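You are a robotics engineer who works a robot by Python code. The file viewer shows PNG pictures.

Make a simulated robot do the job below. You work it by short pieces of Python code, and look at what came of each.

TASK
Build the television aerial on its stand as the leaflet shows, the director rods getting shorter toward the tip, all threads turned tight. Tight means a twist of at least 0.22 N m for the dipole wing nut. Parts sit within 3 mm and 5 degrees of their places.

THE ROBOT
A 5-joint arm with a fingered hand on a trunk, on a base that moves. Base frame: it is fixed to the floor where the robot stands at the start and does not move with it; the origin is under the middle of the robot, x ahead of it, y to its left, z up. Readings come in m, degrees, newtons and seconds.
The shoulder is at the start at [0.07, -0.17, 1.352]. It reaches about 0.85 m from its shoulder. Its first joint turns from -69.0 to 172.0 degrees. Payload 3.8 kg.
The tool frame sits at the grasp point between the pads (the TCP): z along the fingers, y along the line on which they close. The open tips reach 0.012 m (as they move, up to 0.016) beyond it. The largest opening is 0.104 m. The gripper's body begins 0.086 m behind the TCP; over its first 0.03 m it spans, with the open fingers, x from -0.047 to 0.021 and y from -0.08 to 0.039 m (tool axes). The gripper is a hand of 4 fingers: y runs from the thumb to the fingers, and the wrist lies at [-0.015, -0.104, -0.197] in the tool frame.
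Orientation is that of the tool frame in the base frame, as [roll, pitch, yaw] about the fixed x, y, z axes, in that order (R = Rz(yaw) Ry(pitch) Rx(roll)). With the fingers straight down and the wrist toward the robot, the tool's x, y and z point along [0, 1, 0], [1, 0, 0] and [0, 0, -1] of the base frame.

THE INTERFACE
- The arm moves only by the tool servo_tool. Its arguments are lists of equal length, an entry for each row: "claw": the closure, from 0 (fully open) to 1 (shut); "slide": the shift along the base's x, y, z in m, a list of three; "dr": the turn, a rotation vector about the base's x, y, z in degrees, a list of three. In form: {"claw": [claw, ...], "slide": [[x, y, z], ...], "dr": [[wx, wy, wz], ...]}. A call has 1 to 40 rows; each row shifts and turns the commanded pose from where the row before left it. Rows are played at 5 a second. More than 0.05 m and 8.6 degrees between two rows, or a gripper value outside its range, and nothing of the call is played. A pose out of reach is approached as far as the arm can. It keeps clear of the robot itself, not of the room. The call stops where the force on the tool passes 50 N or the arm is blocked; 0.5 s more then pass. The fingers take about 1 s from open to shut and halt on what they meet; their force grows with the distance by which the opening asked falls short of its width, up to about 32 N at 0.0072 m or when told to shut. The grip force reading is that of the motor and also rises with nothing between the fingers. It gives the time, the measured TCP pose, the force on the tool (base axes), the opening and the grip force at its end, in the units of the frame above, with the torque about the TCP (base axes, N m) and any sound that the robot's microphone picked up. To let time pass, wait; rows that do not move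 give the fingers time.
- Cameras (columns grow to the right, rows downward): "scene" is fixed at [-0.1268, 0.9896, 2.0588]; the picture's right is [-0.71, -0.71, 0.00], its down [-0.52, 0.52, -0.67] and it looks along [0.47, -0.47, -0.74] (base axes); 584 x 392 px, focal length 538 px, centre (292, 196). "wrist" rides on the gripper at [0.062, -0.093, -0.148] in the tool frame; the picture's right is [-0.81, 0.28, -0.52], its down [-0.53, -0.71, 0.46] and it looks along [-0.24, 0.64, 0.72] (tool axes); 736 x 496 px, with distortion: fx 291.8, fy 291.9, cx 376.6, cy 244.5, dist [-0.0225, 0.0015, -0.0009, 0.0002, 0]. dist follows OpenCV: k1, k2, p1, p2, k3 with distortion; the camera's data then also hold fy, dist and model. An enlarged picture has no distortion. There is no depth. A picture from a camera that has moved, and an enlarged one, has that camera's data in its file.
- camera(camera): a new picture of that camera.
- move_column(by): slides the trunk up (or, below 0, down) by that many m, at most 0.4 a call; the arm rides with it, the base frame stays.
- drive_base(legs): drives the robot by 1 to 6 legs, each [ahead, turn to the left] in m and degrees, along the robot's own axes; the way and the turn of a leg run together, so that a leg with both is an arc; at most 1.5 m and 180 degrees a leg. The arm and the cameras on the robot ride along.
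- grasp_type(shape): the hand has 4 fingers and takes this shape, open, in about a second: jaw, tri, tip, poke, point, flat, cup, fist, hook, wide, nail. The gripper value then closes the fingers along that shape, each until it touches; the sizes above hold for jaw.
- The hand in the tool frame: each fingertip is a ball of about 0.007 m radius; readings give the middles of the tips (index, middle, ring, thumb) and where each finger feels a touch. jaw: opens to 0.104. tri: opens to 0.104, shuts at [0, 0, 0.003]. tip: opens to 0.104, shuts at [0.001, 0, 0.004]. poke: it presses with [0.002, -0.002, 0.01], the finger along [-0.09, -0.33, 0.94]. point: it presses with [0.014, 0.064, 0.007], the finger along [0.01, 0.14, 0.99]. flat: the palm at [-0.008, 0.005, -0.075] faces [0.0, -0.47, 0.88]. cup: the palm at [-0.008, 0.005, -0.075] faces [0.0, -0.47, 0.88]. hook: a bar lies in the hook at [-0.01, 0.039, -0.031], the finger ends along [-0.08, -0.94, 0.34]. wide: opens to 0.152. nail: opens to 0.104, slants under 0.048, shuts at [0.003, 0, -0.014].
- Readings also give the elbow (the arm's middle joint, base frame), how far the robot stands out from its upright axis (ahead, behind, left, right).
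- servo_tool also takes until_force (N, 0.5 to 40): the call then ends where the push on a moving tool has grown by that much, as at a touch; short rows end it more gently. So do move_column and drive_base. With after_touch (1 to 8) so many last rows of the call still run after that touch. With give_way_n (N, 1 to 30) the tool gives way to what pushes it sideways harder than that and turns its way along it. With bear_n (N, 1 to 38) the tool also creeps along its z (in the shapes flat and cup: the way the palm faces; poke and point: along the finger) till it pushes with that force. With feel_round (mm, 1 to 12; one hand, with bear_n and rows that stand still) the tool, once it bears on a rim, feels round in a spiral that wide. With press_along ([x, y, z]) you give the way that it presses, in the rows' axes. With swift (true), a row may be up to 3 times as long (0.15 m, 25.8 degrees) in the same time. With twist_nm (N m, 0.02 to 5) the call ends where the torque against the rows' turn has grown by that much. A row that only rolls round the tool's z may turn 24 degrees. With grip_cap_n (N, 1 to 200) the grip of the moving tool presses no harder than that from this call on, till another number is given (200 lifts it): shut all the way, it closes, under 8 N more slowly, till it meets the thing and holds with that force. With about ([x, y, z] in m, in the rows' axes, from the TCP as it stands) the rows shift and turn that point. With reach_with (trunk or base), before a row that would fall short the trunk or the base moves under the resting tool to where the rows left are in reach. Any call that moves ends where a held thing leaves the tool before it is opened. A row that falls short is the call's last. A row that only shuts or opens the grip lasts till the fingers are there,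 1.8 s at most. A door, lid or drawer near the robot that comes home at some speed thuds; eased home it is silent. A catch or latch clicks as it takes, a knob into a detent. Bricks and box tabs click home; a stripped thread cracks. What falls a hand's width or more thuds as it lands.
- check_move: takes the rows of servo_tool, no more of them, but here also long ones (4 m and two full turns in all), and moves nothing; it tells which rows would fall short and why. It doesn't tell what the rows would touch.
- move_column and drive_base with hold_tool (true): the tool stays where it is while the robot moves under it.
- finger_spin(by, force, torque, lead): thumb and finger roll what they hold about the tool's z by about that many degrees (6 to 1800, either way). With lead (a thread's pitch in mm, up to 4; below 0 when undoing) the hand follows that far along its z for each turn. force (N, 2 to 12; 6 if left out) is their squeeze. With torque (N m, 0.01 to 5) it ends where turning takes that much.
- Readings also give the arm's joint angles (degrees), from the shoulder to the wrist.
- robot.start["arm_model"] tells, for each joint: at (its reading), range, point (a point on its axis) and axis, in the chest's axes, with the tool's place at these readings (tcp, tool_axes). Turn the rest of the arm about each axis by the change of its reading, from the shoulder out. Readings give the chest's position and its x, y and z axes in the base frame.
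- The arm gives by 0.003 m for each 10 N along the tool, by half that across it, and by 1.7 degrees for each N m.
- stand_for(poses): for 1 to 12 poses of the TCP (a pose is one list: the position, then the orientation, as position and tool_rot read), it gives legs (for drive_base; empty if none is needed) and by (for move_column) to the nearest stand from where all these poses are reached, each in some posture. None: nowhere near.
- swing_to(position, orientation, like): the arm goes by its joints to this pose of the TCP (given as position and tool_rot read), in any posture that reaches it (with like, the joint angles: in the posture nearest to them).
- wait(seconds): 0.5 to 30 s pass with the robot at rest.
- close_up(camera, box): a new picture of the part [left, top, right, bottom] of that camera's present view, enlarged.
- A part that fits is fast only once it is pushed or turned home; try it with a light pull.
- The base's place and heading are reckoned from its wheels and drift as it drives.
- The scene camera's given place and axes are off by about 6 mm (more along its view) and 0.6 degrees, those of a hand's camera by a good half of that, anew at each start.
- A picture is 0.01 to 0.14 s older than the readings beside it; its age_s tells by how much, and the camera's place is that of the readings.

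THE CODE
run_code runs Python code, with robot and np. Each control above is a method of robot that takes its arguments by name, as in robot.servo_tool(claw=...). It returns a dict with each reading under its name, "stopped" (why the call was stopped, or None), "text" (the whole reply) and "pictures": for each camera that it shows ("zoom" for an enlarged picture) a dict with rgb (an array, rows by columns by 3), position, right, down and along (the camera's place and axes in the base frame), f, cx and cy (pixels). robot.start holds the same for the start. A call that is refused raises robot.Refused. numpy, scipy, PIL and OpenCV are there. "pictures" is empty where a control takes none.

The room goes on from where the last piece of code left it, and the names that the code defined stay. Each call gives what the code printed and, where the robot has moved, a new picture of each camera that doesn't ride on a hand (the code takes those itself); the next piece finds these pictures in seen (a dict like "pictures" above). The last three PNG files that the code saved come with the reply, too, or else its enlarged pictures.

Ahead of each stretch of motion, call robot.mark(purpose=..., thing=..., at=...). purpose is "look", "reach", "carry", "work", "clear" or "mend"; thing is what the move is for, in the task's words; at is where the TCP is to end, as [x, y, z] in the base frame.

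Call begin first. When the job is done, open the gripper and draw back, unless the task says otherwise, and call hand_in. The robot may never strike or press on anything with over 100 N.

Request:
begin()

```text
The code runs in /workdir/runs/start0.
clock: 0.0
position: [0.4082, -0.2545, 1.0287]
tool_rot: [-180.0, 0.0, 89.9]
contact_force: [-0.8, 0.8, -0.1]
ft_torque: [0.01, -0.02, -0.01]
finger_gap: 0.1035
gripper_force: 0.0
shape: jaw
fingertips: [[0.0064, 0.0568, 0.0029], [-0.0116, 0.0591, 0.0042], [-0.0285, 0.0599, -0.0006], [-0.0003, -0.0586, 0.002]]
joint angles: [-53.0, 138.1, 0.0, 137.9, 0.0, -47.9, 138.1]
elbow: [0.2906, -0.3968, 1.4801]
trunk travel left (down, up): [-0.804, 0.136]
robot x, y, heading: [-0.0005, -0.0019, 0.0]
stands out: [0.485, 0.272, 0.309, 0.474]
chest position: [0.0002, 0.0006, 1.3516]
chest axes: [[1.0, 0.0, -0.0001], [0.0, 1.0, 0.0002], [0.0001, -0.0002, 1.0]]
at 0 s; pictures: scene
```

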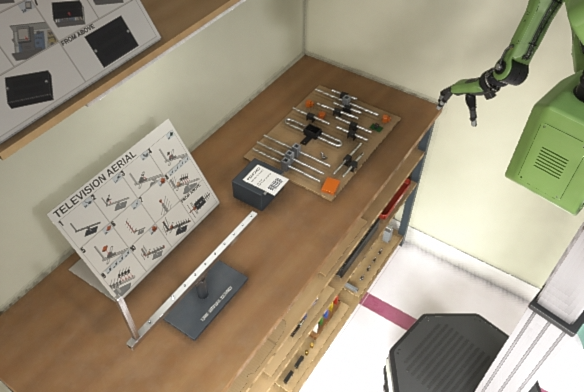

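```python
import os, numpy as np
from PIL import Image
print(robot.start.keys())
print(robot.start['arm_model'])
for k,v in robot.start['pictures'].items():
    print(k,{a:b for a,b in v.items() if a!='rgb'})
def sv(p,name):
    Image.fromarray(np.asarray(p['rgb']).astype(np.uint8)).save(name)
r=robot.close_up(camera='scene',box=[40,110,230,310]); print(r['text']); z=r['pictures']['zoom']; print(z['rgb'].shape); sv(z,'a.png')
r=robot.close_up(camera='scene',box=[230,70,410,210]); sv(r['pictures']['zoom'],'b.png')
r=robot.camera(camera='wrist'); sv(r['pictures']['wrist'],'c.png')
```

```text
dict_keys(['stopped', 'text', 'clock', 'position', 'tool_rot', 'contact_force', 'ft_torque', 'finger_gap', 'gripper_force', 'shape', 'fingertips', 'joint angles', 'elbow', 'trunk travel left (down, up)', 'robot x, y, heading', 'stands out', 'chest position', 'chest axes', 'pictures', 'arm_model'])
{'at': [-53.02, 138.15, 0.0, 137.92, 0.0, -47.92, 138.14], 'range': [[-66.0, 170.0], [-23.0, 147.0], [0.0, 0.0], [2.0, 144.0], [0.0, 0.0], [-115.0, 115.0], [-172.0, 172.0]], 'point': [[0.0699, -0.1001, 0.0001], [0.0699, -0.1693, 0.0001], [0.1305, -0.2372, 0.0458], [0.2898, -0.3958, 0.1286], [0.3113, -0.3642, 0.0412], [0.3039, -0.2687, -0.1261], [0.337, -0.2687, -0.17]], 'axis': [[0.0, -1.0, 0.0002], [-0.6016, 0.0002, 0.7988], [0.0, 0.0, 0.0], [0.533, 0.7449, 0.4013], [0.0, 0.0, 0.0], [0.533, 0.7449, 0.4013], [0.6017, -0.0002, -0.7987]], 'slides': [False, False, False, False, False, False, False], 'tcp': [0.4084, -0.2538, -0.3234], 'tool_axes': [[0.0, 1.0, -0.0003], [1.0, 0.0, -0.0002], [-0.0002, -0.0003, -1.0]]}
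scene {'position': array([-0.1268,  0.9896,  2.0588]), 'right': array([-0.7067, -0.7075,  0.    ]), 'down': array([-0.5248,  0.5241, -0.6707]), 'along': array([ 0.4746, -0.474 , -0.7417]), 'f': 538.5, 'cx': 292.0, 'cy': 196.0, 'age_s': 0.089}
wrist {'position': array([ 0.3175, -0.1919,  1.1762]), 'right': array([ 0.2753, -0.8105,  0.5169]), 'down': array([-0.7138, -0.5326, -0.4549]), 'along': array([ 0.644 , -0.2437, -0.7252]), 'f': 291.8, 'cx': 376.6, 'cy': 244.5, 'fy': 291.9, 'dist': array([-0.0225,  0.0015, -0.0009,  0.0002,  0.    ]), 'model': 'radial', 'age_s': 0.099}
1.96 times; it has an f, cx and cy of its own
(392, 584, 3)
at 0 s; pictures: a.png, b.png, c.png
```

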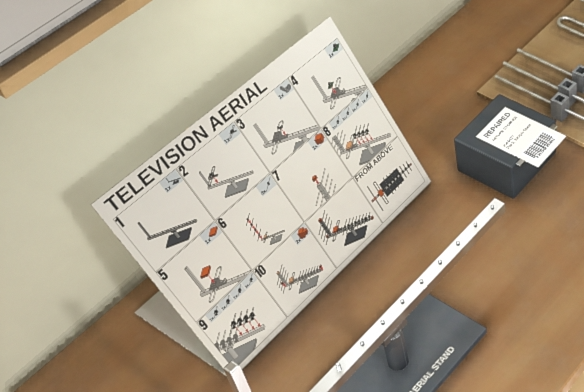

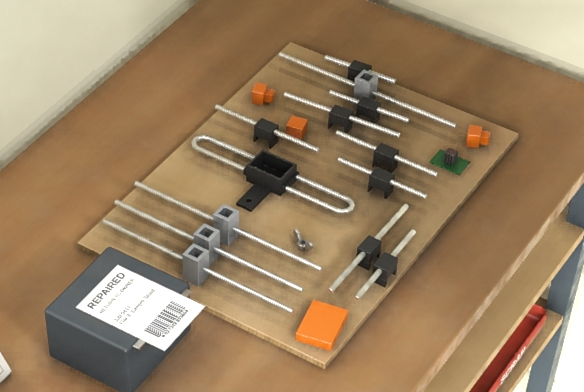

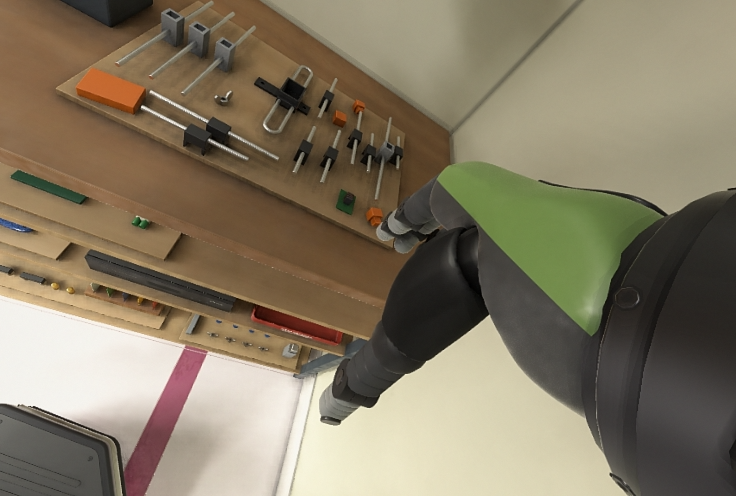

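```python
import cv2
def zoom(cam,box):
    r=robot.close_up(camera=cam,box=[float(b) for b in box]); return r['pictures']['zoom']
def mosaic(cam,x0,y0,x1,y1,mag=6,tw=None,th=None):
    # stitch zoom tiles
    W,H=(584,392) if cam=='scene' else (736,496)
    tw=W/mag; th=H/mag
    nx=int(np.ceil((x1-x0)/tw)); ny=int(np.ceil((y1-y0)/th))
    tiles=[]
    for j in range(ny):
        row=[]
        for i in range(nx):
            z=zoom(cam,[x0+i*tw,y0+j*th,x0+(i+1)*tw,y0+(j+1)*th])
            row.append(z)
        tiles.append(row)
    return tiles
t=mosaic('scene',40,110,230,305)
for row in t:
    for z in row: print({a:b for a,b in z.items() if a!='rgb'}, z['rgb'].shape)
img=np.vstack([np.hstack([z['rgb'] for z in row]) for row in t])
Image.fromarray(img).save('leaf.png')
```

```text
{'position': array([-0.1268,  0.9896,  2.0588]), 'right': array([-0.7067, -0.7075,  0.    ]), 'down': array([-0.5248,  0.5241, -0.6707]), 'along': array([ 0.4746, -0.474 , -0.7417]), 'f': 3232.1, 'cx': 1512.5, 'cy': 516.2, 'age_s': 0.089} (392, 584, 3)
{'position': array([-0.1268,  0.9896,  2.0588]), 'right': array([-0.7067, -0.7075,  0.    ]), 'down': array([-0.5248,  0.5241, -0.6707]), 'along': array([ 0.4746, -0.474 , -0.7417]), 'f': 3228.8, 'cx': 927.6, 'cy': 515.9, 'age_s': 0.089} (392, 584, 3)
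{'position': array([-0.1268,  0.9896,  2.0588]), 'right': array([-0.7067, -0.7075,  0.    ]), 'down': array([-0.5248,  0.5241, -0.6707]), 'along': array([ 0.4746, -0.474 , -0.7417]), 'f': 3227.7, 'cx': 1510.9, 'cy': 124.1, 'age_s': 0.089} (392, 584, 3)
{'position': array([-0.1268,  0.9896,  2.0588]), 'right': array([-0.7067, -0.7075,  0.    ]), 'down': array([-0.5248,  0.5241, -0.6707]), 'along': array([ 0.4746, -0.474 , -0.7417]), 'f': 3227.7, 'cx': 927.4, 'cy': 124.1, 'age_s': 0.089} (392, 584, 3)
{'position': array([-0.1268,  0.9896,  2.0588]), 'right': array([-0.7067, -0.7075,  0.    ]), 'down': array([-0.5248,  0.5241, -0.6707]), 'along': array([ 0.4746, -0.474 , -0.7417]), 'f': 3232.1, 'cx': 1512.5, 'cy': -268.3, 'age_s': 0.089} (392, 584, 3)
{'position': array([-0.1268,  0.9896,  2.0588]), 'right': array([-0.7067, -0.7075,  0.    ]), 'down': array([-0.5248,  0.5241, -0.6707]), 'along': array([ 0.4746, -0.474 , -0.7417]), 'f': 3228.8, 'cx': 927.6, 'cy': -267.8, 'age_s': 0.089} (392, 584, 3)
at 0 s; pictures: leaf.png
```

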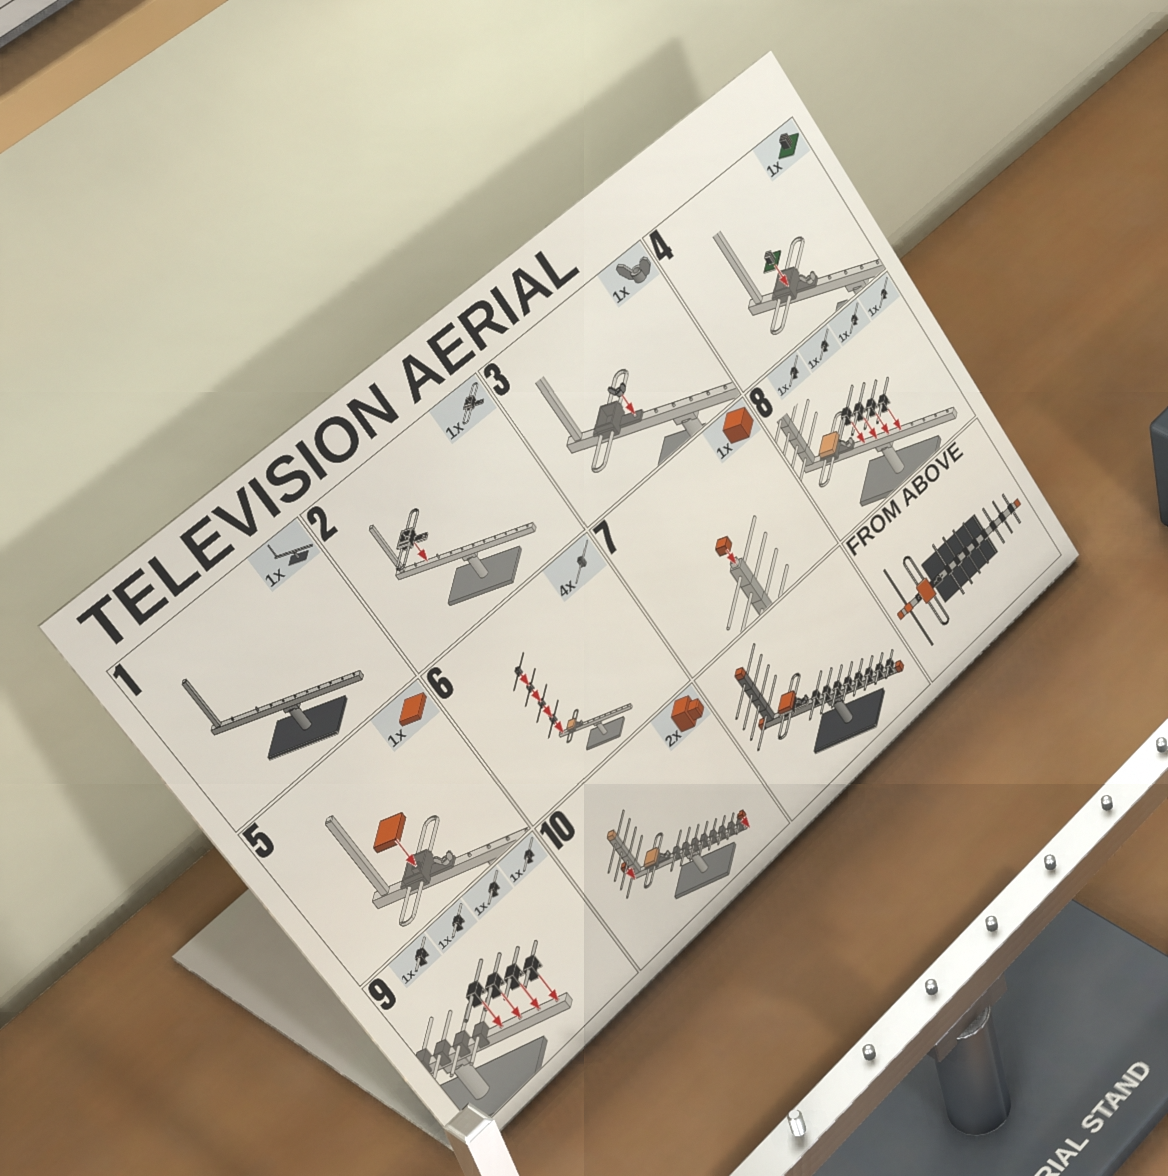

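```python
src=np.float32([[39,625],[771,51],[1078,556],[468,1150]])
dst=np.float32([[0,0],[1800,0],[1800,1300],[0,1300]])
M=cv2.getPerspectiveTransform(src,dst)
rect=cv2.warpPerspective(img,M,(1800,1300),flags=cv2.INTER_CUBIC)
Image.fromarray(rect).save('leaf_r.png')
def stitched(cam,x0,y0,x1,y1,mag=6):
    t=mosaic(cam,x0,y0,x1,y1,mag)
    # re-project into one camera
    z0=t[0][0]
    H,W=z0['rgb'].shape[:2]
    out=np.zeros((H*len(t),W*len(t[0]),3),np.uint8)
    for j,row in enumerate(t):
        for i,z in enumerate(row):
            s=z0['f']/z['f']
            A=np.float32([[s,0,z0['cx']-s*z['cx']],[0,s,z0['cy']-s*z['cy']]])
            w=cv2.warpAffine(z['rgb'],A,(out.shape[1],out.shape[0]),flags=cv2.INTER_LINEAR,borderMode=cv2.BORDER_REPLICATE)
            out[j*H:(j+1)*H,i*W:(i+1)*W]=w[j*H:(j+1)*H,i*W:(i+1)*W]
    c=dict(z0); c['rgb']=out
    return c
S_tray=stitched('scene',220,78,410,208); sv(S_tray,'tray.png')
S_boom=stitched('scene',95,195,280,360); sv(S_boom,'boom.png')
```

```text
at 0 s; pictures: leaf_r.png, tray.png, boom.png
```

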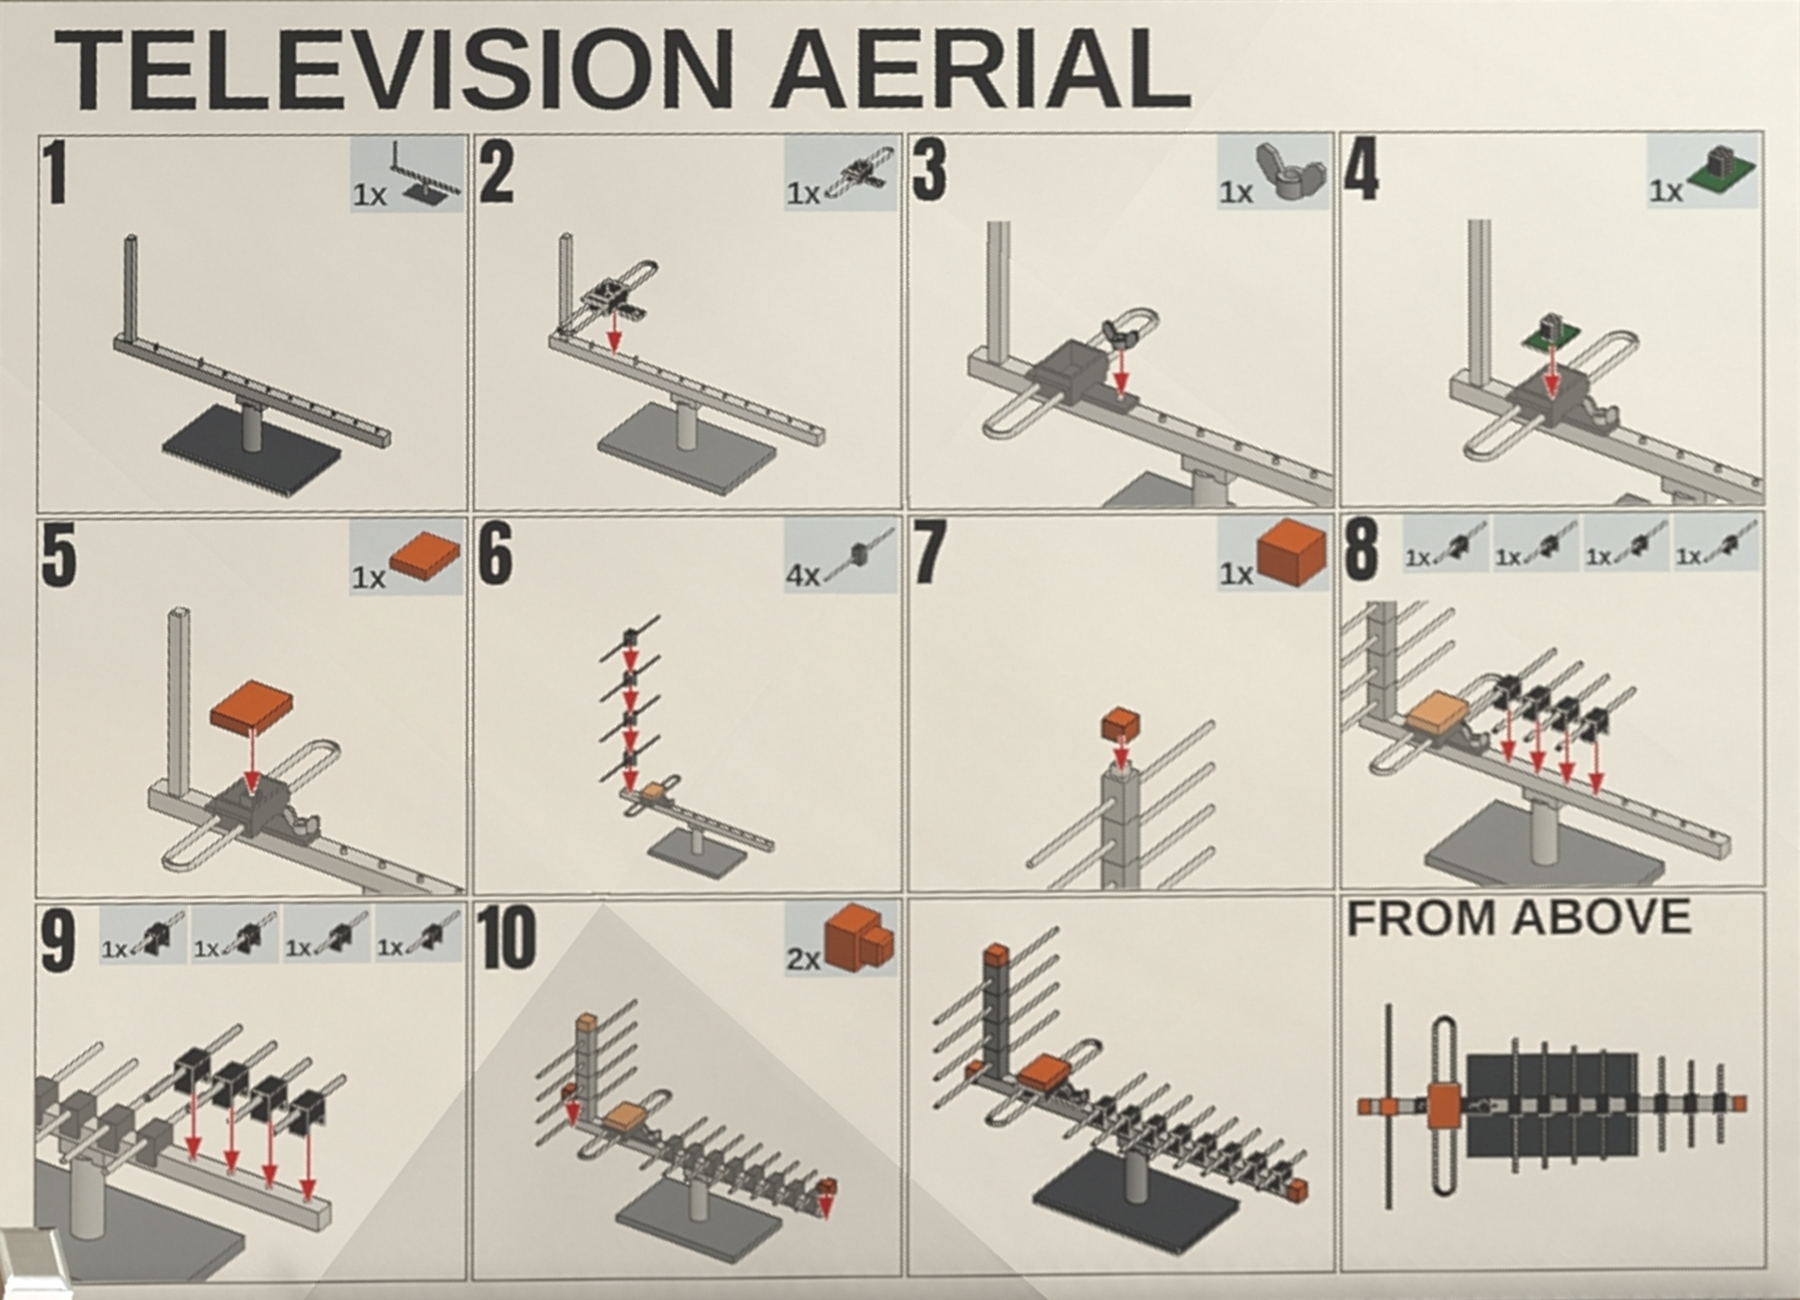

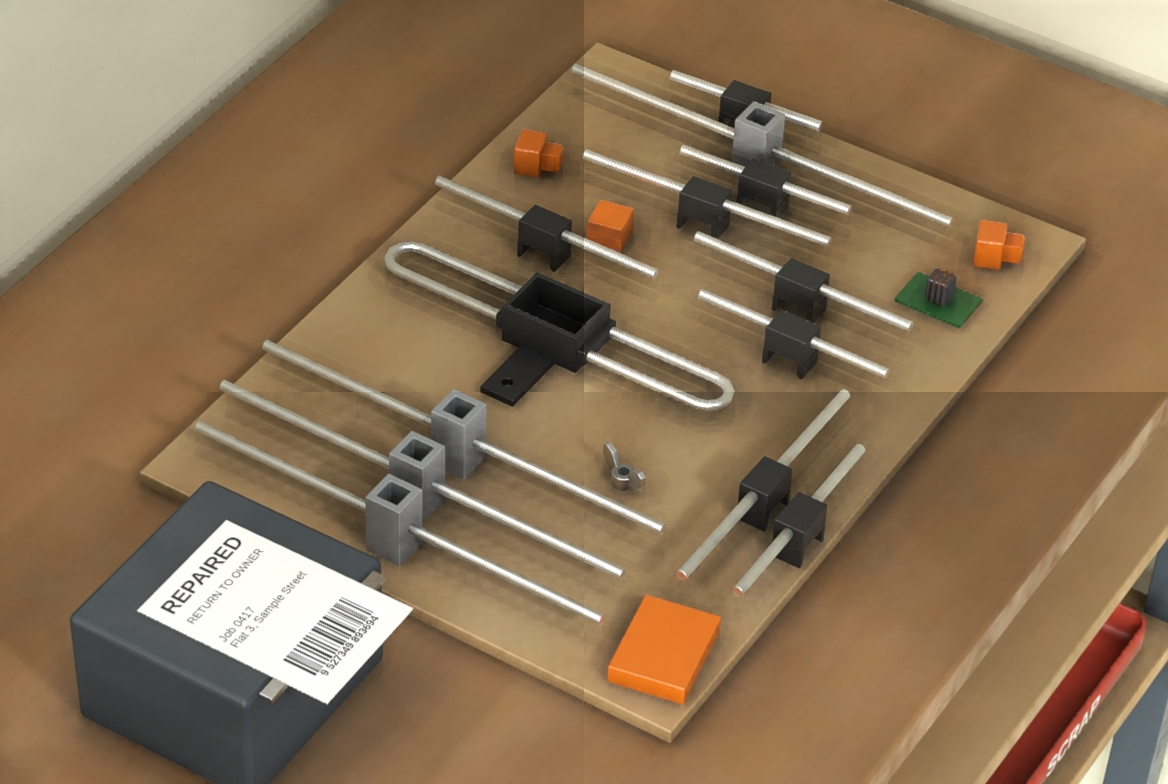

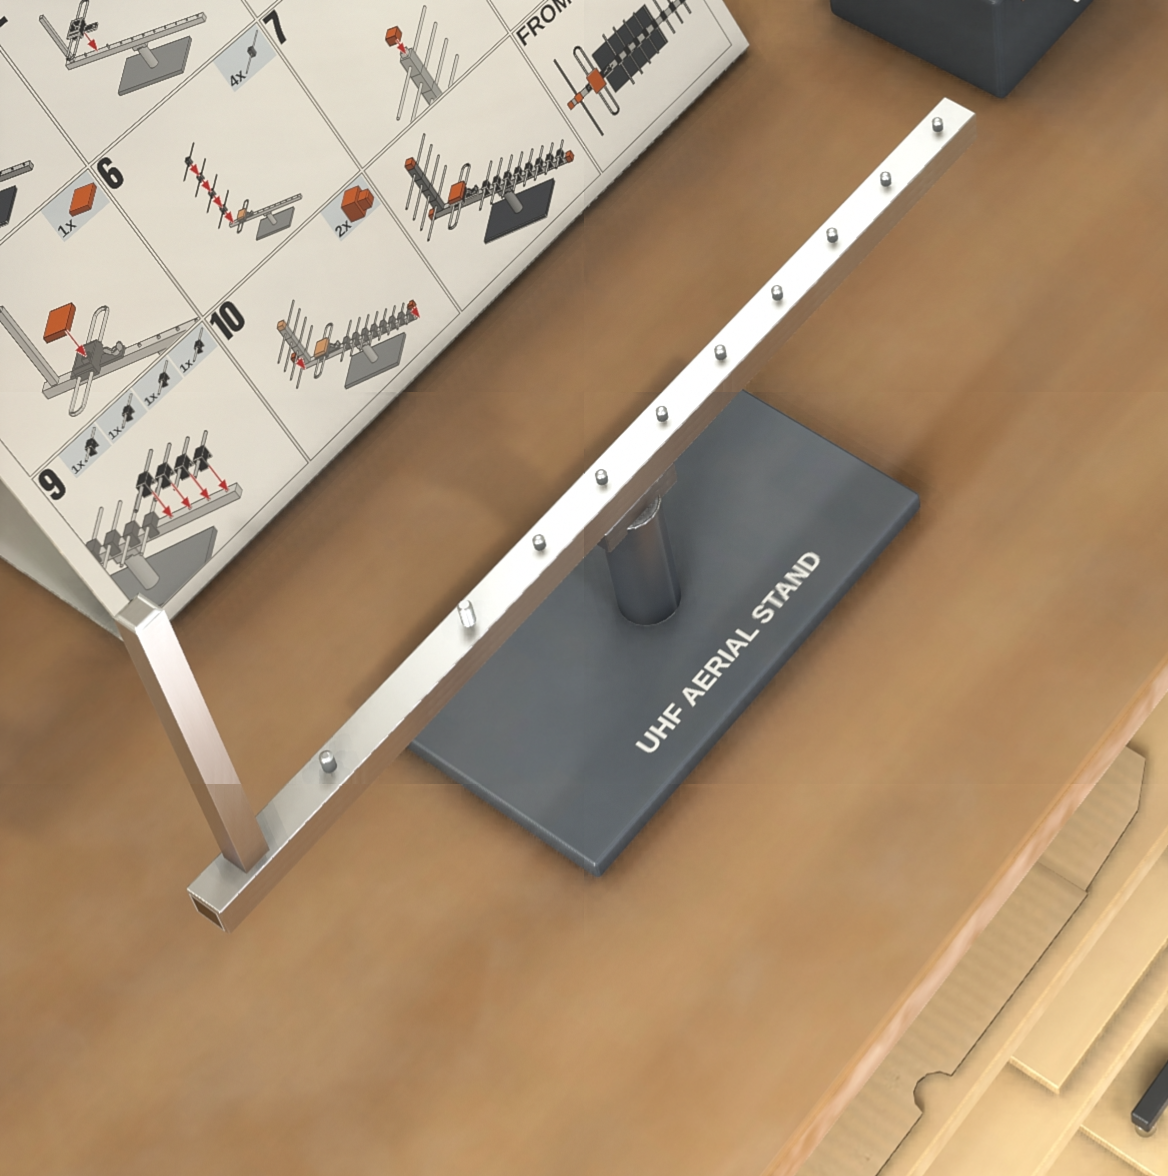

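```python
W0=stitched('wrist',50,0,418,248,mag=4); sv(W0,'w0.png'); print(W0['rgb'].shape,{a:b for a,b in W0.items() if a!='rgb'})
print({a:b for a,b in S_tray.items() if a!='rgb'})
print(robot.start['text'])
```

```text
(998, 1472, 3) {'position': array([ 0.3175, -0.1919,  1.1762]), 'right': array([ 0.2753, -0.8105,  0.5169]), 'down': array([-0.7138, -0.5326, -0.4549]), 'along': array([ 0.644 , -0.2437, -0.7252]), 'f': 1093.2, 'cx': 1274.9, 'cy': 952.7, 'age_s': 0.099}
{'position': array([-0.1268,  0.9896,  2.0588]), 'right': array([-0.7067, -0.7075,  0.    ]), 'down': array([-0.5248,  0.5241, -0.6707]), 'along': array([ 0.4746, -0.474 , -0.7417]), 'f': 3232.1, 'cx': 432.1, 'cy': 708.3, 'age_s': 0.089}
clock: 0.0
position: [0.4082, -0.2545, 1.0287]
tool_rot: [-180.0, 0.0, 89.9]
contact_force: [-0.8, 0.8, -0.1]
ft_torque: [0.01, -0.02, -0.01]
finger_gap: 0.1035
gripper_force: 0.0
shape: jaw
fingertips: [[0.0064, 0.0568, 0.0029], [-0.0116, 0.0591, 0.0042], [-0.0285, 0.0599, -0.0006], [-0.0003, -0.0586, 0.002]]
joint angles: [-53.0, 138.1, 0.0, 137.9, 0.0, -47.9, 138.1]
elbow: [0.2906, -0.3968, 1.4801]
trunk travel left (down, up): [-0.804, 0.136]
robot x, y, heading: [-0.0005, -0.0019, 0.0]
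stands out: [0.485, 0.272, 0.309, 0.474]
chest position: [0.0002, 0.0006, 1.3516]
chest axes: [[1.0, 0.0, -0.0001], [0.0, 1.0, 0.0002], [0.0001, -0.0002, 1.0]]
at 0 s; pictures: w0.png
```

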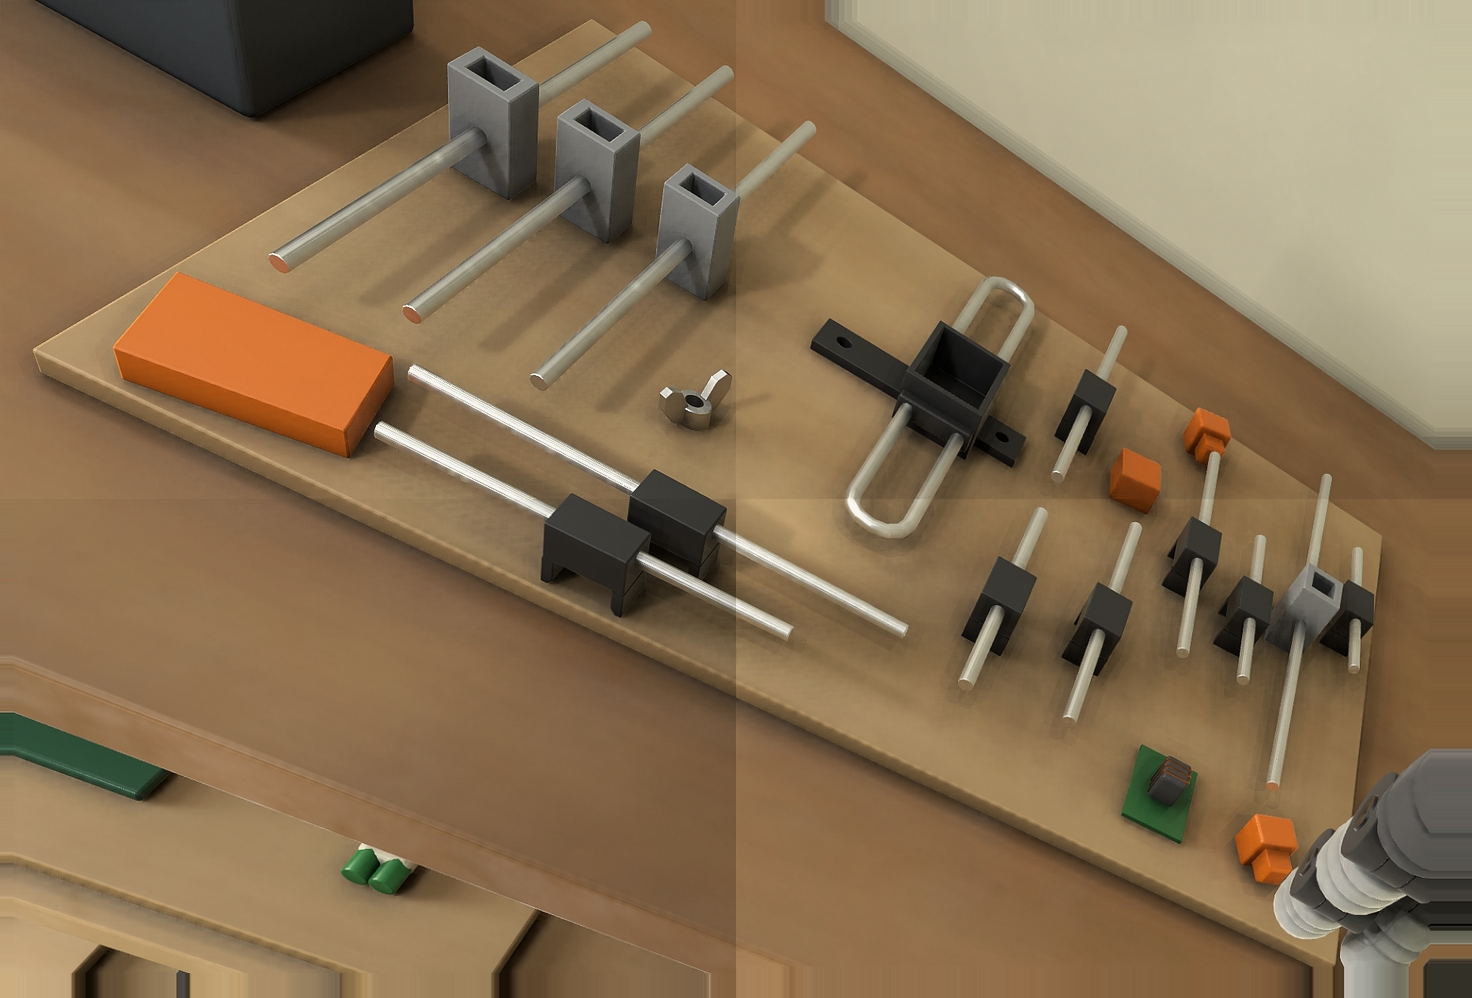

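```python
np.set_printoptions(precision=4,suppress=True,linewidth=160)
def ray(c,u,v):
    if 'dist' in c and c.get('dist') is not None:
        K=np.array([[c['f'],0,c['cx']],[0,c.get('fy',c['f']),c['cy']],[0,0,1.]])
        x,y=cv2.undistortPoints(np.array([[[u,v]]],float),K,np.array(c['dist'],float))[0,0]
    else:
        x=(u-c['cx'])/c['f']; y=(v-c['cy'])/c['f']
    d=np.array(c['along'])+x*np.array(c['right'])+y*np.array(c['down'])
    return np.array(c['position']),d/np.linalg.norm(d)
def onz(c,u,v,z):
    o,d=ray(c,u,v); return o+d*(z-o[2])/d[2]
def proj(c,P):
    P=np.asarray(P,float); d=P-np.array(c['position'])
    x=d@np.array(c['right']); y=d@np.array(c['down']); z=d@np.array(c['along'])
    x=x/z;y=y/z
    if c.get('dist') is not None:
        k1,k2,p1,p2,k3=c['dist']; r2=x*x+y*y; f=1+k1*r2+k2*r2*r2+k3*r2**3
        x,y=x*f+2*p1*x*y+p2*(r2+2*x*x), y*f+p1*(r2+2*y*y)+2*p2*x*y
    return np.stack([c['cx']+c['f']*x,c['cy']+c.get('fy',c['f'])*y],-1)
def tri(*obs):
    A=np.zeros((3,3));b=np.zeros(3); rs=[ray(*o) for o in obs]
    for o,d in rs:
        M=np.eye(3)-np.outer(d,d);A+=M;b+=M@o
    P=np.linalg.solve(A,b)
    return P,[round(float(np.linalg.norm(np.cross(P-o,d))*1000),1) for o,d in rs]
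pairs={'board near left':((670,733),(35,352)),'board far left':((141,470),(592,19)),'board far right':((598,43),(1381,536)),
'lid a':((609,672),(178,272)),'lid b':((685,688),(114,347)),'lid c':((721,616),(347,430)),'lid d':((646,597),(393,358)),
'refl1 near':((599,619),(279,263)),'refl1 far':((197,426),(645,28)),'refl3 near':((660,528),(539,382)),'refl3 far':((265,345),(810,127)),
'dipole hole':((507,383),(845,342)),'nut':((623,470),(695,402)),
'd a1':((682,576),(412,371)),'d a2':((846,394),(904,631)),'d b1':((739,591),(378,429)),'d b2':((861,449),(790,633)),
'pcb':((961,325),(1122,817)),'refl4 near':((949,221),(1272,787)),'refl4 far':((575,68),(1326,478))}
for k,(a,b) in pairs.items():
    print(k,*tri((S_tray,*a),(W0,*b)))
```

```text
board near left [0.5605 0.1291 0.8258] [3.3, 3.3]
board far left [0.8983 0.1915 0.825 ] [2.6, 2.6]
board far right [ 0.9938 -0.2783  0.8183] [1.9, 1.9]
lid a [0.6067 0.1272 0.8368] [1.7, 1.7]
lid b [0.5682 0.1103 0.8391] [3.4, 3.4]
lid c [0.5898 0.0586 0.8383] [3.2, 3.2]
lid d [0.6286 0.0746 0.8366] [2.6, 2.6]
refl1 near [0.6283 0.1111 0.8461] [3.3, 3.3]
refl1 far [0.887  0.159  0.8447] [2.1, 2.1]
refl3 near [0.6516 0.0387 0.8451] [3.5, 3.5]
refl3 far [0.9101 0.0866 0.8441] [2.1, 2.1]
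dipole hole [0.8031 0.0004 0.8285] [2.3, 2.3]
nut [0.7039 0.0109 0.8336] [3.4, 3.4]
d a1 [0.618  0.059  0.8483] [2.9, 2.9]
d a2 [ 0.6494 -0.1112  0.8462] [3.3, 3.3]
d b1 [0.5887 0.0467 0.849 ] [3.3, 3.3]
d b2 [ 0.6148 -0.0829  0.8467] [3.2, 3.2]
pcb [ 0.6548 -0.2238  0.8223] [4.4, 4.4]
refl4 near [ 0.7095 -0.2765  0.8375] [3.5, 3.5]
refl4 far [ 0.966  -0.2265  0.8406] [2.1, 2.1]
at 0 s; pictures: none, as the robot has not moved
```

```python
import time
from scipy.spatial.transform import Rotation as Rot
from scipy.optimize import least_squares
# boom, single view
zt=0.815
for n,p in {'base near':(597,876),'base right':(919,506),'table edge1':(770,1176),'table edge2':(1168,662),'box':(1002,98),'leaf r':(748,48),'leaf l':(160,622)}.items(): print(n,onz(S_boom,*p,zt))
print('post',onz(S_boom,649,603,zt+0.01))
for z in (0.90,0.91,0.92,0.93):
    print(z,[onz(S_boom,*p,z)[:2] for p in [(205,898),(960,106),(640,440)]])
am=robot.start['arm_model']
AX=np.array(am['axis']);PT=np.array(am['point']);AT=np.array(am['at']);RG=np.array(am['range'])
J=[0,1,3,5,6]
T0p=np.array(am['tcp']);T0R=np.array(am['tool_axes']).T
def fk(q5,pts=False):
    R=np.eye(3);t=np.zeros(3);P=[]
    for k,j in enumerate(J):
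        a=AX[j]/np.linalg.norm(AX[j]);Rj=Rot.from_rotvec(a*np.radians(q5[k]-AT[j])).as_matrix()
        P.append(R@PT[j]+t)
        t=R@(PT[j]-Rj@PT[j])+t;R=R@Rj
    if pts: return R@T0p+t,R@T0R,P
    return R@T0p+t,R@T0R
print(fk(AT[J],True))
S=PT[1];n=AX[3]
for j in (2,3,4,5,6): print(j,(PT[j]-S)@n,np.linalg.norm(PT[j]-S))
print(np.linalg.norm(PT[5]-PT[3]),np.linalg.norm(PT[6]-PT[5]))
r=robot.check_move(claw=[0],slide=[[0.1,0,0]],dr=[[0,0,0]]);print(r['text'])
r=robot.check_move(claw=[0],slide=[[0.0,0,-0.1]],dr=[[0,0,0]]);print(r['text'])
r=robot.check_move(claw=[0],slide=[[0.0,0.1,0]],dr=[[0,0,0]]);print(r['text'])
r=robot.check_move(claw=[0],slide=[[0.0,0,0]],dr=[[0,0,30]]);print(r['text'])
r=robot.check_move(claw=[0],slide=[[0.3,0.2,-0.15]],dr=[[0,0,90]]);print(r)
```

```text
base near [0.4954 0.7134 0.815 ]
base right [0.5367 0.4964 0.815 ]
table edge1 [0.3467 0.7445 0.815 ]
table edge2 [0.3992 0.4732 0.815 ]
box [0.6892 0.3036 0.815 ]
leaf r [0.806  0.3729 0.815 ]
leaf l [0.7288 0.7746 0.815 ]
post [0.5778 0.6184 0.825 ]
0.9 [array([0.5527, 0.8453]), array([0.6437, 0.3678]), array([0.6015, 0.5927])]
0.91 [array([0.5469, 0.8465]), array([0.6371, 0.3732]), array([0.5952, 0.5961])]
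0.92 [array([0.541 , 0.8478]), array([0.6304, 0.3786]), array([0.5889, 0.5995])]
0.93 [array([0.5351, 0.849 ]), array([0.6238, 0.3839]), array([0.5826, 0.603 ])]
(array([ 0.4084, -0.2538, -0.3234]), array([[ 0.    ,  1.    , -0.0002],
       [ 1.    ,  0.    , -0.0003],
       [-0.0003, -0.0002, -1.    ]]), [array([ 0.0699, -0.1001,  0.0001]), array([ 0.0699, -0.1693,  0.0001]), array([ 0.2898, -0.3958,  0.1286]), array([ 0.3039, -0.2687, -0.1261]), array([ 0.337 , -0.2687, -0.17  ])])
2 6.050000000001007e-05 0.10183938334455879
3 5.390000000001324e-05 0.34083795269893286
4 -2.1380000000006118e-05 0.3129683370566422
5 3.488000000001539e-05 0.28383586806462635
6 6.011000000000651e-05 0.3318987496210252
0.2850005438591302 0.05498017824634623
would fall short: row 1 (row 1: joint 2 at its end (1 is at the shoulder); short by 0.055 m and 0.0 degrees; no clear posture reaches the last pose from here; it does with the base 0.1 m ahead and 0.0 to the left; it does with the tool turned by [-15.0, 0.0, 0.0] degrees about the base axes; with reach_with the robot looks for a place from which the rows are in reach)
fingertips at the last pose, as now bent (base frame): [[0.566, -0.248, 1.025], [0.567, -0.265, 1.024], [0.567, -0.282, 1.028], [0.449, -0.254, 1.026]]
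would fall short: row 1 (row 1: the arm can't take that pose from this posture; short by 0.098 m and 0.0 degrees; the last pose is in reach with the trunk moved by -0.1 m; with reach_with the robot looks for a place from which the rows are in reach)
fingertips at the last pose, as now bent (base frame): [[0.466, -0.248, 0.925], [0.467, -0.265, 0.924], [0.467, -0.282, 0.928], [0.349, -0.254, 0.926]]
would fall short: row 1 (row 1: the arm can't take that pose from this posture; short by 0.089 m and 0.0 degrees; another posture of the arm reaches the last pose; with reach_with the robot looks for a place from which the rows are in reach)
fingertips at the last pose, as now bent (base frame): [[0.466, -0.148, 1.025], [0.467, -0.165, 1.024], [0.467, -0.182, 1.028], [0.349, -0.154, 1.026]]
would fall short: row 1 (row 1: the arm can't take that pose from this posture; short by 0.001 m and 28.0 degrees; no clear posture reaches the last pose from here; with reach_with the robot looks for a place from which the rows are in reach)
fingertips at the last pose, as now bent (base frame): [[0.456, -0.22, 1.025], [0.465, -0.234, 1.024], [0.474, -0.249, 1.028], [0.357, -0.284, 1.026]]
{'stopped': None, 'text': "would fall short: row 1 (row 1: the arm can't take that pose from this posture; short by 0.388 m and 90.0 degrees; no clear posture reaches the last pose from here; with reach_with the robot looks for a place from which the rows are in reach)\nfingertips at the last pose, as now bent (base frame): [[0.702, 0.004, 0.875], [0.719, 0.005, 0.874], [0.736, 0.005, 0.878], [0.708, -0.113, 0.876]]", 'would fall short': "row 1 (row 1: the arm can't take that pose from this posture; short by 0.388 m and 90.0 degrees; no clear posture reaches the last pose from here; with reach_with the robot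 looks for a place from which the rows are in reach)", 'fingertips at the last pose, as now bent (base frame)': [[0.702, 0.004, 0.875], [0.719, 0.005, 0.874], [0.736, 0.005, 0.878], [0.708, -0.113, 0.876]], 'pictures': {}}
at 0 s; pictures: scene
```

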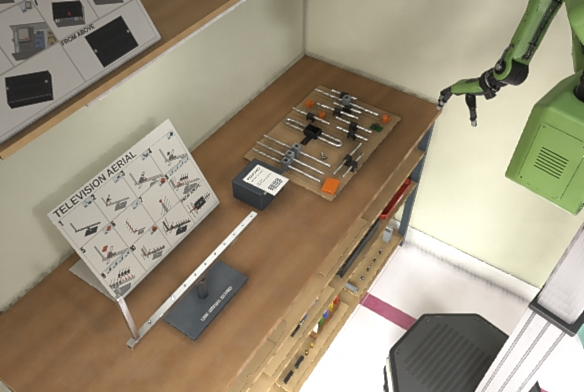

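```python
def cm(slides,drs=None):
    if drs is None: drs=[[0,0,0]]*len(slides)
    r=robot.check_move(claw=[0]*len(slides),slide=[list(map(float,s)) for s in slides],dr=[list(map(float,d)) for d in drs]);return r['text'].split('\nfingertips')[0]
for d in ([0,0,-0.003],[0,0,-0.01],[0,0,-0.03],[0,0,-0.05],[0,0,0.01],[0,0,0.03],[0,0,0.05],[0.01,0,0],[0.03,0,0],[-0.03,0,0],[0,0.01,0],[0,-0.01,0],[0,-0.03,0]):
    print(d,cm([d]))
print(cm([[0,0,-0.005]]*20))
print(cm([[0,0,0.005]]*20))
for d in ([0,0,3],[0,0,-3],[3,0,0],[0,3,0]):
    print('rot',d,cm([[0,0,0]],[d]))
```

```text
[0, 0, -0.003] every row is in reach
[0, 0, -0.01] would fall short: row 1 (row 1: the arm can't take that pose from this posture; short by 0.007 m and 0.0 degrees; no clear posture reaches the last pose from here; with reach_with the robot looks for a place from which the rows are in reach)
[0, 0, -0.03] would fall short: row 1 (row 1: the arm can't take that pose from this posture; short by 0.028 m and 0.0 degrees; no clear posture reaches the last pose from here; with reach_with the robot looks for a place from which the rows are in reach)
[0, 0, -0.05] would fall short: row 1 (row 1: the arm can't take that pose from this posture; short by 0.048 m and 0.0 degrees; the last pose is in reach with the trunk moved by -0.05 m; with reach_with the robot looks for a place from which the rows are in reach)
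[0, 0, 0.01] would fall short: row 1 (row 1: the arm can't take that pose from this posture; short by 0.009 m and 0.0 degrees; no clear posture reaches the last pose from here; with reach_with the robot looks for a place from which the rows are in reach)
[0, 0, 0.03] would fall short: row 1 (row 1: the arm can't take that pose from this posture; short by 0.029 m and 0.0 degrees; no clear posture reaches the last pose from here; with reach_with the robot looks for a place from which the rows are in reach)
[0, 0, 0.05] would fall short: row 1 (row 1: the arm can't take that pose from this posture; short by 0.049 m and 0.0 degrees; the last pose is in reach with the trunk moved by 0.05 m; with reach_with the robot looks for a place from which the rows are in reach)
[0.01, 0, 0] every row is in reach
[0.03, 0, 0] every row is in reach
[-0.03, 0, 0] every row is in reach
[0, 0.01, 0] every row is in reach
[0, -0.01, 0] would fall short: row 1 (row 1: the arm can't take that pose from this posture; short by 0.005 m and 0.0 degrees; no clear posture reaches the last pose from here; with reach_with the robot looks for a place from which the rows are in reach)
[0, -0.03, 0] would fall short: row 1 (row 1: the arm can't take that pose from this posture; short by 0.021 m and 0.0 degrees; no clear posture reaches the last pose from here; it does with the tool turned by [11.0, -11.0, 0.0] degrees about the base axes; with reach_with the robot looks for a place from which the rows are in reach)
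would fall short: row 2, 4, 6, 8, 10, 12, 14, 16, 18, 20 (row 2: the arm can't take that pose from this posture; short by 0.007 m and 0.0 degrees; the last pose is in reach with the trunk moved by -0.1 m; with reach_with the robot looks for a place from which the rows are in reach)
would fall short: row 2, 4, 6, 8, 10, 12, 13, 15, 16, 18, 20 (row 2: the arm can't take that pose from this posture; short by 0.007 m and 0.0 degrees; the last pose is in reach with the trunk moved by 0.1 m; with reach_with the robot looks for a place from which the rows are in reach)
rot [0, 0, 3] every row is in reach
rot [0, 0, -3] every row is in reach
rot [3, 0, 0] every row is in reach
rot [0, 3, 0] every row is in reach
at 0 s; pictures: scene
```

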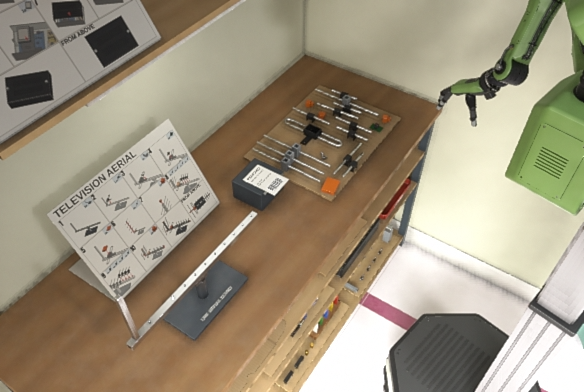

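```python
def unit(v): v=np.asarray(v,float); return v/np.linalg.norm(v,axis=-1,keepdims=True)
def rv(a,deg): return Rot.from_rotvec(unit(a)*np.radians(deg)).as_matrix()
S=PT[1].copy(); A1=unit(AX[0]);U0=unit(AX[1]);N0=unit(AX[3]);A0=unit(AX[6])
Wt=T0R.T@(PT[5]-T0p); At=T0R.T@A0
print(Wt,At)
E0=PT[3]-S; E0u=E0@U0; V0=np.cross(N0,U0); E0v=E0@V0; LF=np.linalg.norm(PT[5]-PT[3]); F0=unit(PT[5]-PT[3])
print(E0u,E0v,LF)
def sang(a,b,n): return np.degrees(np.arctan2(np.sum(np.cross(a,b)*n,-1),np.sum(a*b,-1)))
def wrap(a,c=0): return (a-c+180)%360-180+c
LO=RG[J,0];HI=RG[J,1]
def sols(p,R,zs=np.arange(-0.66,0.45,0.004),margin=2):
    """p: tcp xy in chest axes; returns list of (zrel,q5)"""
    out=[]
    a=R@At
    def parts(z,sn,su):
        z=np.atleast_1d(z)
        W=np.stack([np.full_like(z,p[0]),np.full_like(z,p[1]),z],-1)+R@Wt-S
        n=sn*unit(np.cross(W,a)); u=su*unit(np.cross(A1,n)); v=np.cross(n,u)
        E=E0u*u+E0v*v
        return np.linalg.norm(W-E,axis=-1)-LF,W,n,u,E
    for sn in (1,-1):
        for su in (1,-1):
            f=parts(zs,sn,su)[0]
            for i in np.where(f[:-1]*f[1:]<0)[0]:
                if abs(f[i]-f[i+1])>0.1: continue
                lo,hi,fl,fh=zs[i],zs[i+1],f[i],f[i+1]
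                for _ in range(3):
                    z=lo+(hi-lo)*fl/(fl-fh); fz=parts(z,sn,su)[0][0]
                    if fz*fl>0: lo,fl=z,fz
                    else: hi,fh=z,fz
                ff,W,n,u,E=[x[0] for x in parts(z,sn,su)]
                if abs(ff)>5e-4: continue
                d1=sang(U0,u,A1);R1=rv(A1,d1)
                d2=sang(R1@N0,n,u);R2=rv(u,d2)@R1
                d4=sang(R2@F0,unit(W-E),n);R4=rv(n,d4)@R2
                d6=sang(R4@A0,a,n);R6=rv(n,d6)@R4
                d7=sang(R6@T0R[:,0],R[:,0],a)
                q=wrap(AT[J]+np.array([d1,d2,d4,d6,d7]),(LO+HI)/2)
                if np.all(q>LO+margin) and np.all(q<HI-margin): out.append((float(z),q,E+S))
    return out
def Rdown(psi):
    """fingers down, tool y at heading psi (deg from +x)"""
    c,s=np.cos(np.radians(psi)),np.sin(np.radians(psi))
    y=np.array([c,s,0]);z=np.array([0,0,-1.]);return np.stack([np.cross(y,z),y,z],1)
for s in sols([0.4084,-0.2538],Rdown(0),margin=0): print(s, fk(s[1])[0])
t0=time.time()
xs=np.arange(0.1,0.85,0.1);ys=np.arange(0.5,-0.95,-0.1)
for psi in (-90,-45,0,45,90,135,180):
    print('psi',psi,'   x:',xs)
    for y in ys:
        row=[]
        for x in xs:
            ss=sols([x,y],Rdown(psi))
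            row.append(','.join('%d'%round(s[0]*100) for s in ss).rjust(12))
        if any(r.strip() for r in row): print('%5.1f'%y,''.join(row))
print(time.time()-t0)
```

```text
[-0.015  -0.1045 -0.1973] [0.     0.6019 0.7986]
-0.02969128002367491 0.3395422425324579 0.2850005438591302
(-0.3232869555858453, array([-52.9878, 138.1193, 137.9322, -47.9076, 138.1197]), array([ 0.2896, -0.396 ,  0.1286])) [ 0.4084 -0.2538 -0.3233]
psi -90    x: [0.1 0.2 0.3 0.4 0.5 0.6 0.7 0.8]
 -0.4                      -47         -44                                                            
 -0.5          -53         -58         -56         -49                                                
 -0.6          -64                     -64         -57     -40,-17                                    
 -0.7                                              -53                                                
 -0.8            5           3          -2     -32,-16                                                
psi -45    x: [0.1 0.2 0.3 0.4 0.5 0.6 0.7 0.8]
 -0.4                                  -50         -53         -49         -35                        
 -0.5                                  -47                     -64      -54,-2                        
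 -0.6                      -58         -47                                  -3                        
 -0.7          -56         -50         -44           7           0                                    
 -0.8        -43,0       -40,2           0         -11                                                
psi 0    x: [0.1 0.2 0.3 0.4 0.5 0.6 0.7 0.8]
  0.0                                                                       23                        
 -0.1          -65         -51                                              25                        
 -0.2          -65         -50                                              26                        
 -0.3          -65         -55         -40         -35         -32          24                        
 -0.4          -64         -57         -48         -40         -34      -27,19                        
 -0.5          -61         -56         -50         -42         -34         -23                        
 -0.6          -56         -53         -47         -39      -29,10                                    
 -0.7          -46         -44         -39       -29,1                                                
psi 45    x: [0.1 0.2 0.3 0.4 0.5 0.6 0.7 0.8]
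 -0.2                                              -25                                                
 -0.3                                  -43         -36         -22                                    
 -0.4                                  -46         -39      -27,14                                    
 -0.5                                  -45         -38       -23,7                                    
 -0.6                                  -39         -29                                                
 -0.7                      -28                                                                        
psi 90    x: [0.1 0.2 0.3 0.4 0.5 0.6 0.7 0.8]
 -0.2            6           8       -34,4                                                            
 -0.3                       19          16       -32,7                                                
 -0.4                                              -35                                                
 -0.5                                              -32                                                
psi 135    x: [0.1 0.2 0.3 0.4 0.5 0.6 0.7 0.8]
psi 180    x: [0.1 0.2 0.3 0.4 0.5 0.6 0.7 0.8]
 -0.3                                                          -50                                    
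4.9533326625823975
at 0 s; pictures: none, as the robot has not moved
```

```python
S0=robot.start['pictures']['scene']
a=stitched('scene',330,40,584,392,mag=3); sv(a,'a.png'); SA=a
print(a['rgb'].shape,a['f'],a['cx'],a['cy'])
```

```text
Traceback (most recent call last):
  File "code9", line 2, in <module>
    a=stitched('scene',330,40,584,392,mag=3); sv(a,'a.png'); SA=a
  File "code3", line 7, in stitched
    t=mosaic(cam,x0,y0,x1,y1,mag)
  File "code2", line 13, in mosaic
    z=zoom(cam,[x0+i*tw,y0+j*th,x0+(i+1)*tw,y0+(j+1)*th])
  File "code2", line 3, in zoom
    r=robot.close_up(camera=cam,box=[float(b) for b in box]); return r['pictures']['zoom']
Refused: 719.3333333333333 is not a number from 0 to 584
at 0 s; pictures: 051_zoom.png
```

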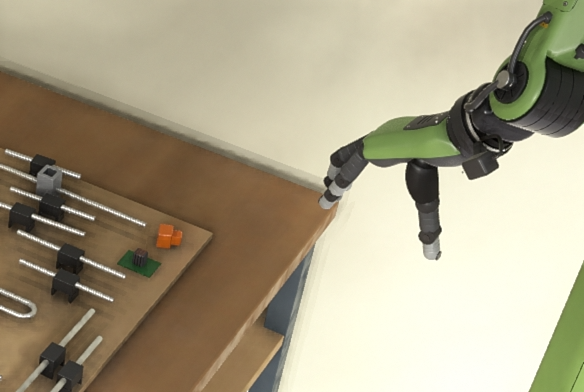

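```python
SA=stitched('scene',292,0,583,391,mag=2); sv(SA,'a.png')
print(SA['rgb'].shape,SA['f'],SA['cx'],SA['cy'])
big=cv2.resize(S0['rgb'],None,fx=2.5,fy=2.5,interpolation=cv2.INTER_CUBIC);Image.fromarray(big).save('b.png')
```

```text
(784, 584, 3) 1077.0 0.0 392.0
at 0 s; pictures: a.png, b.png
```

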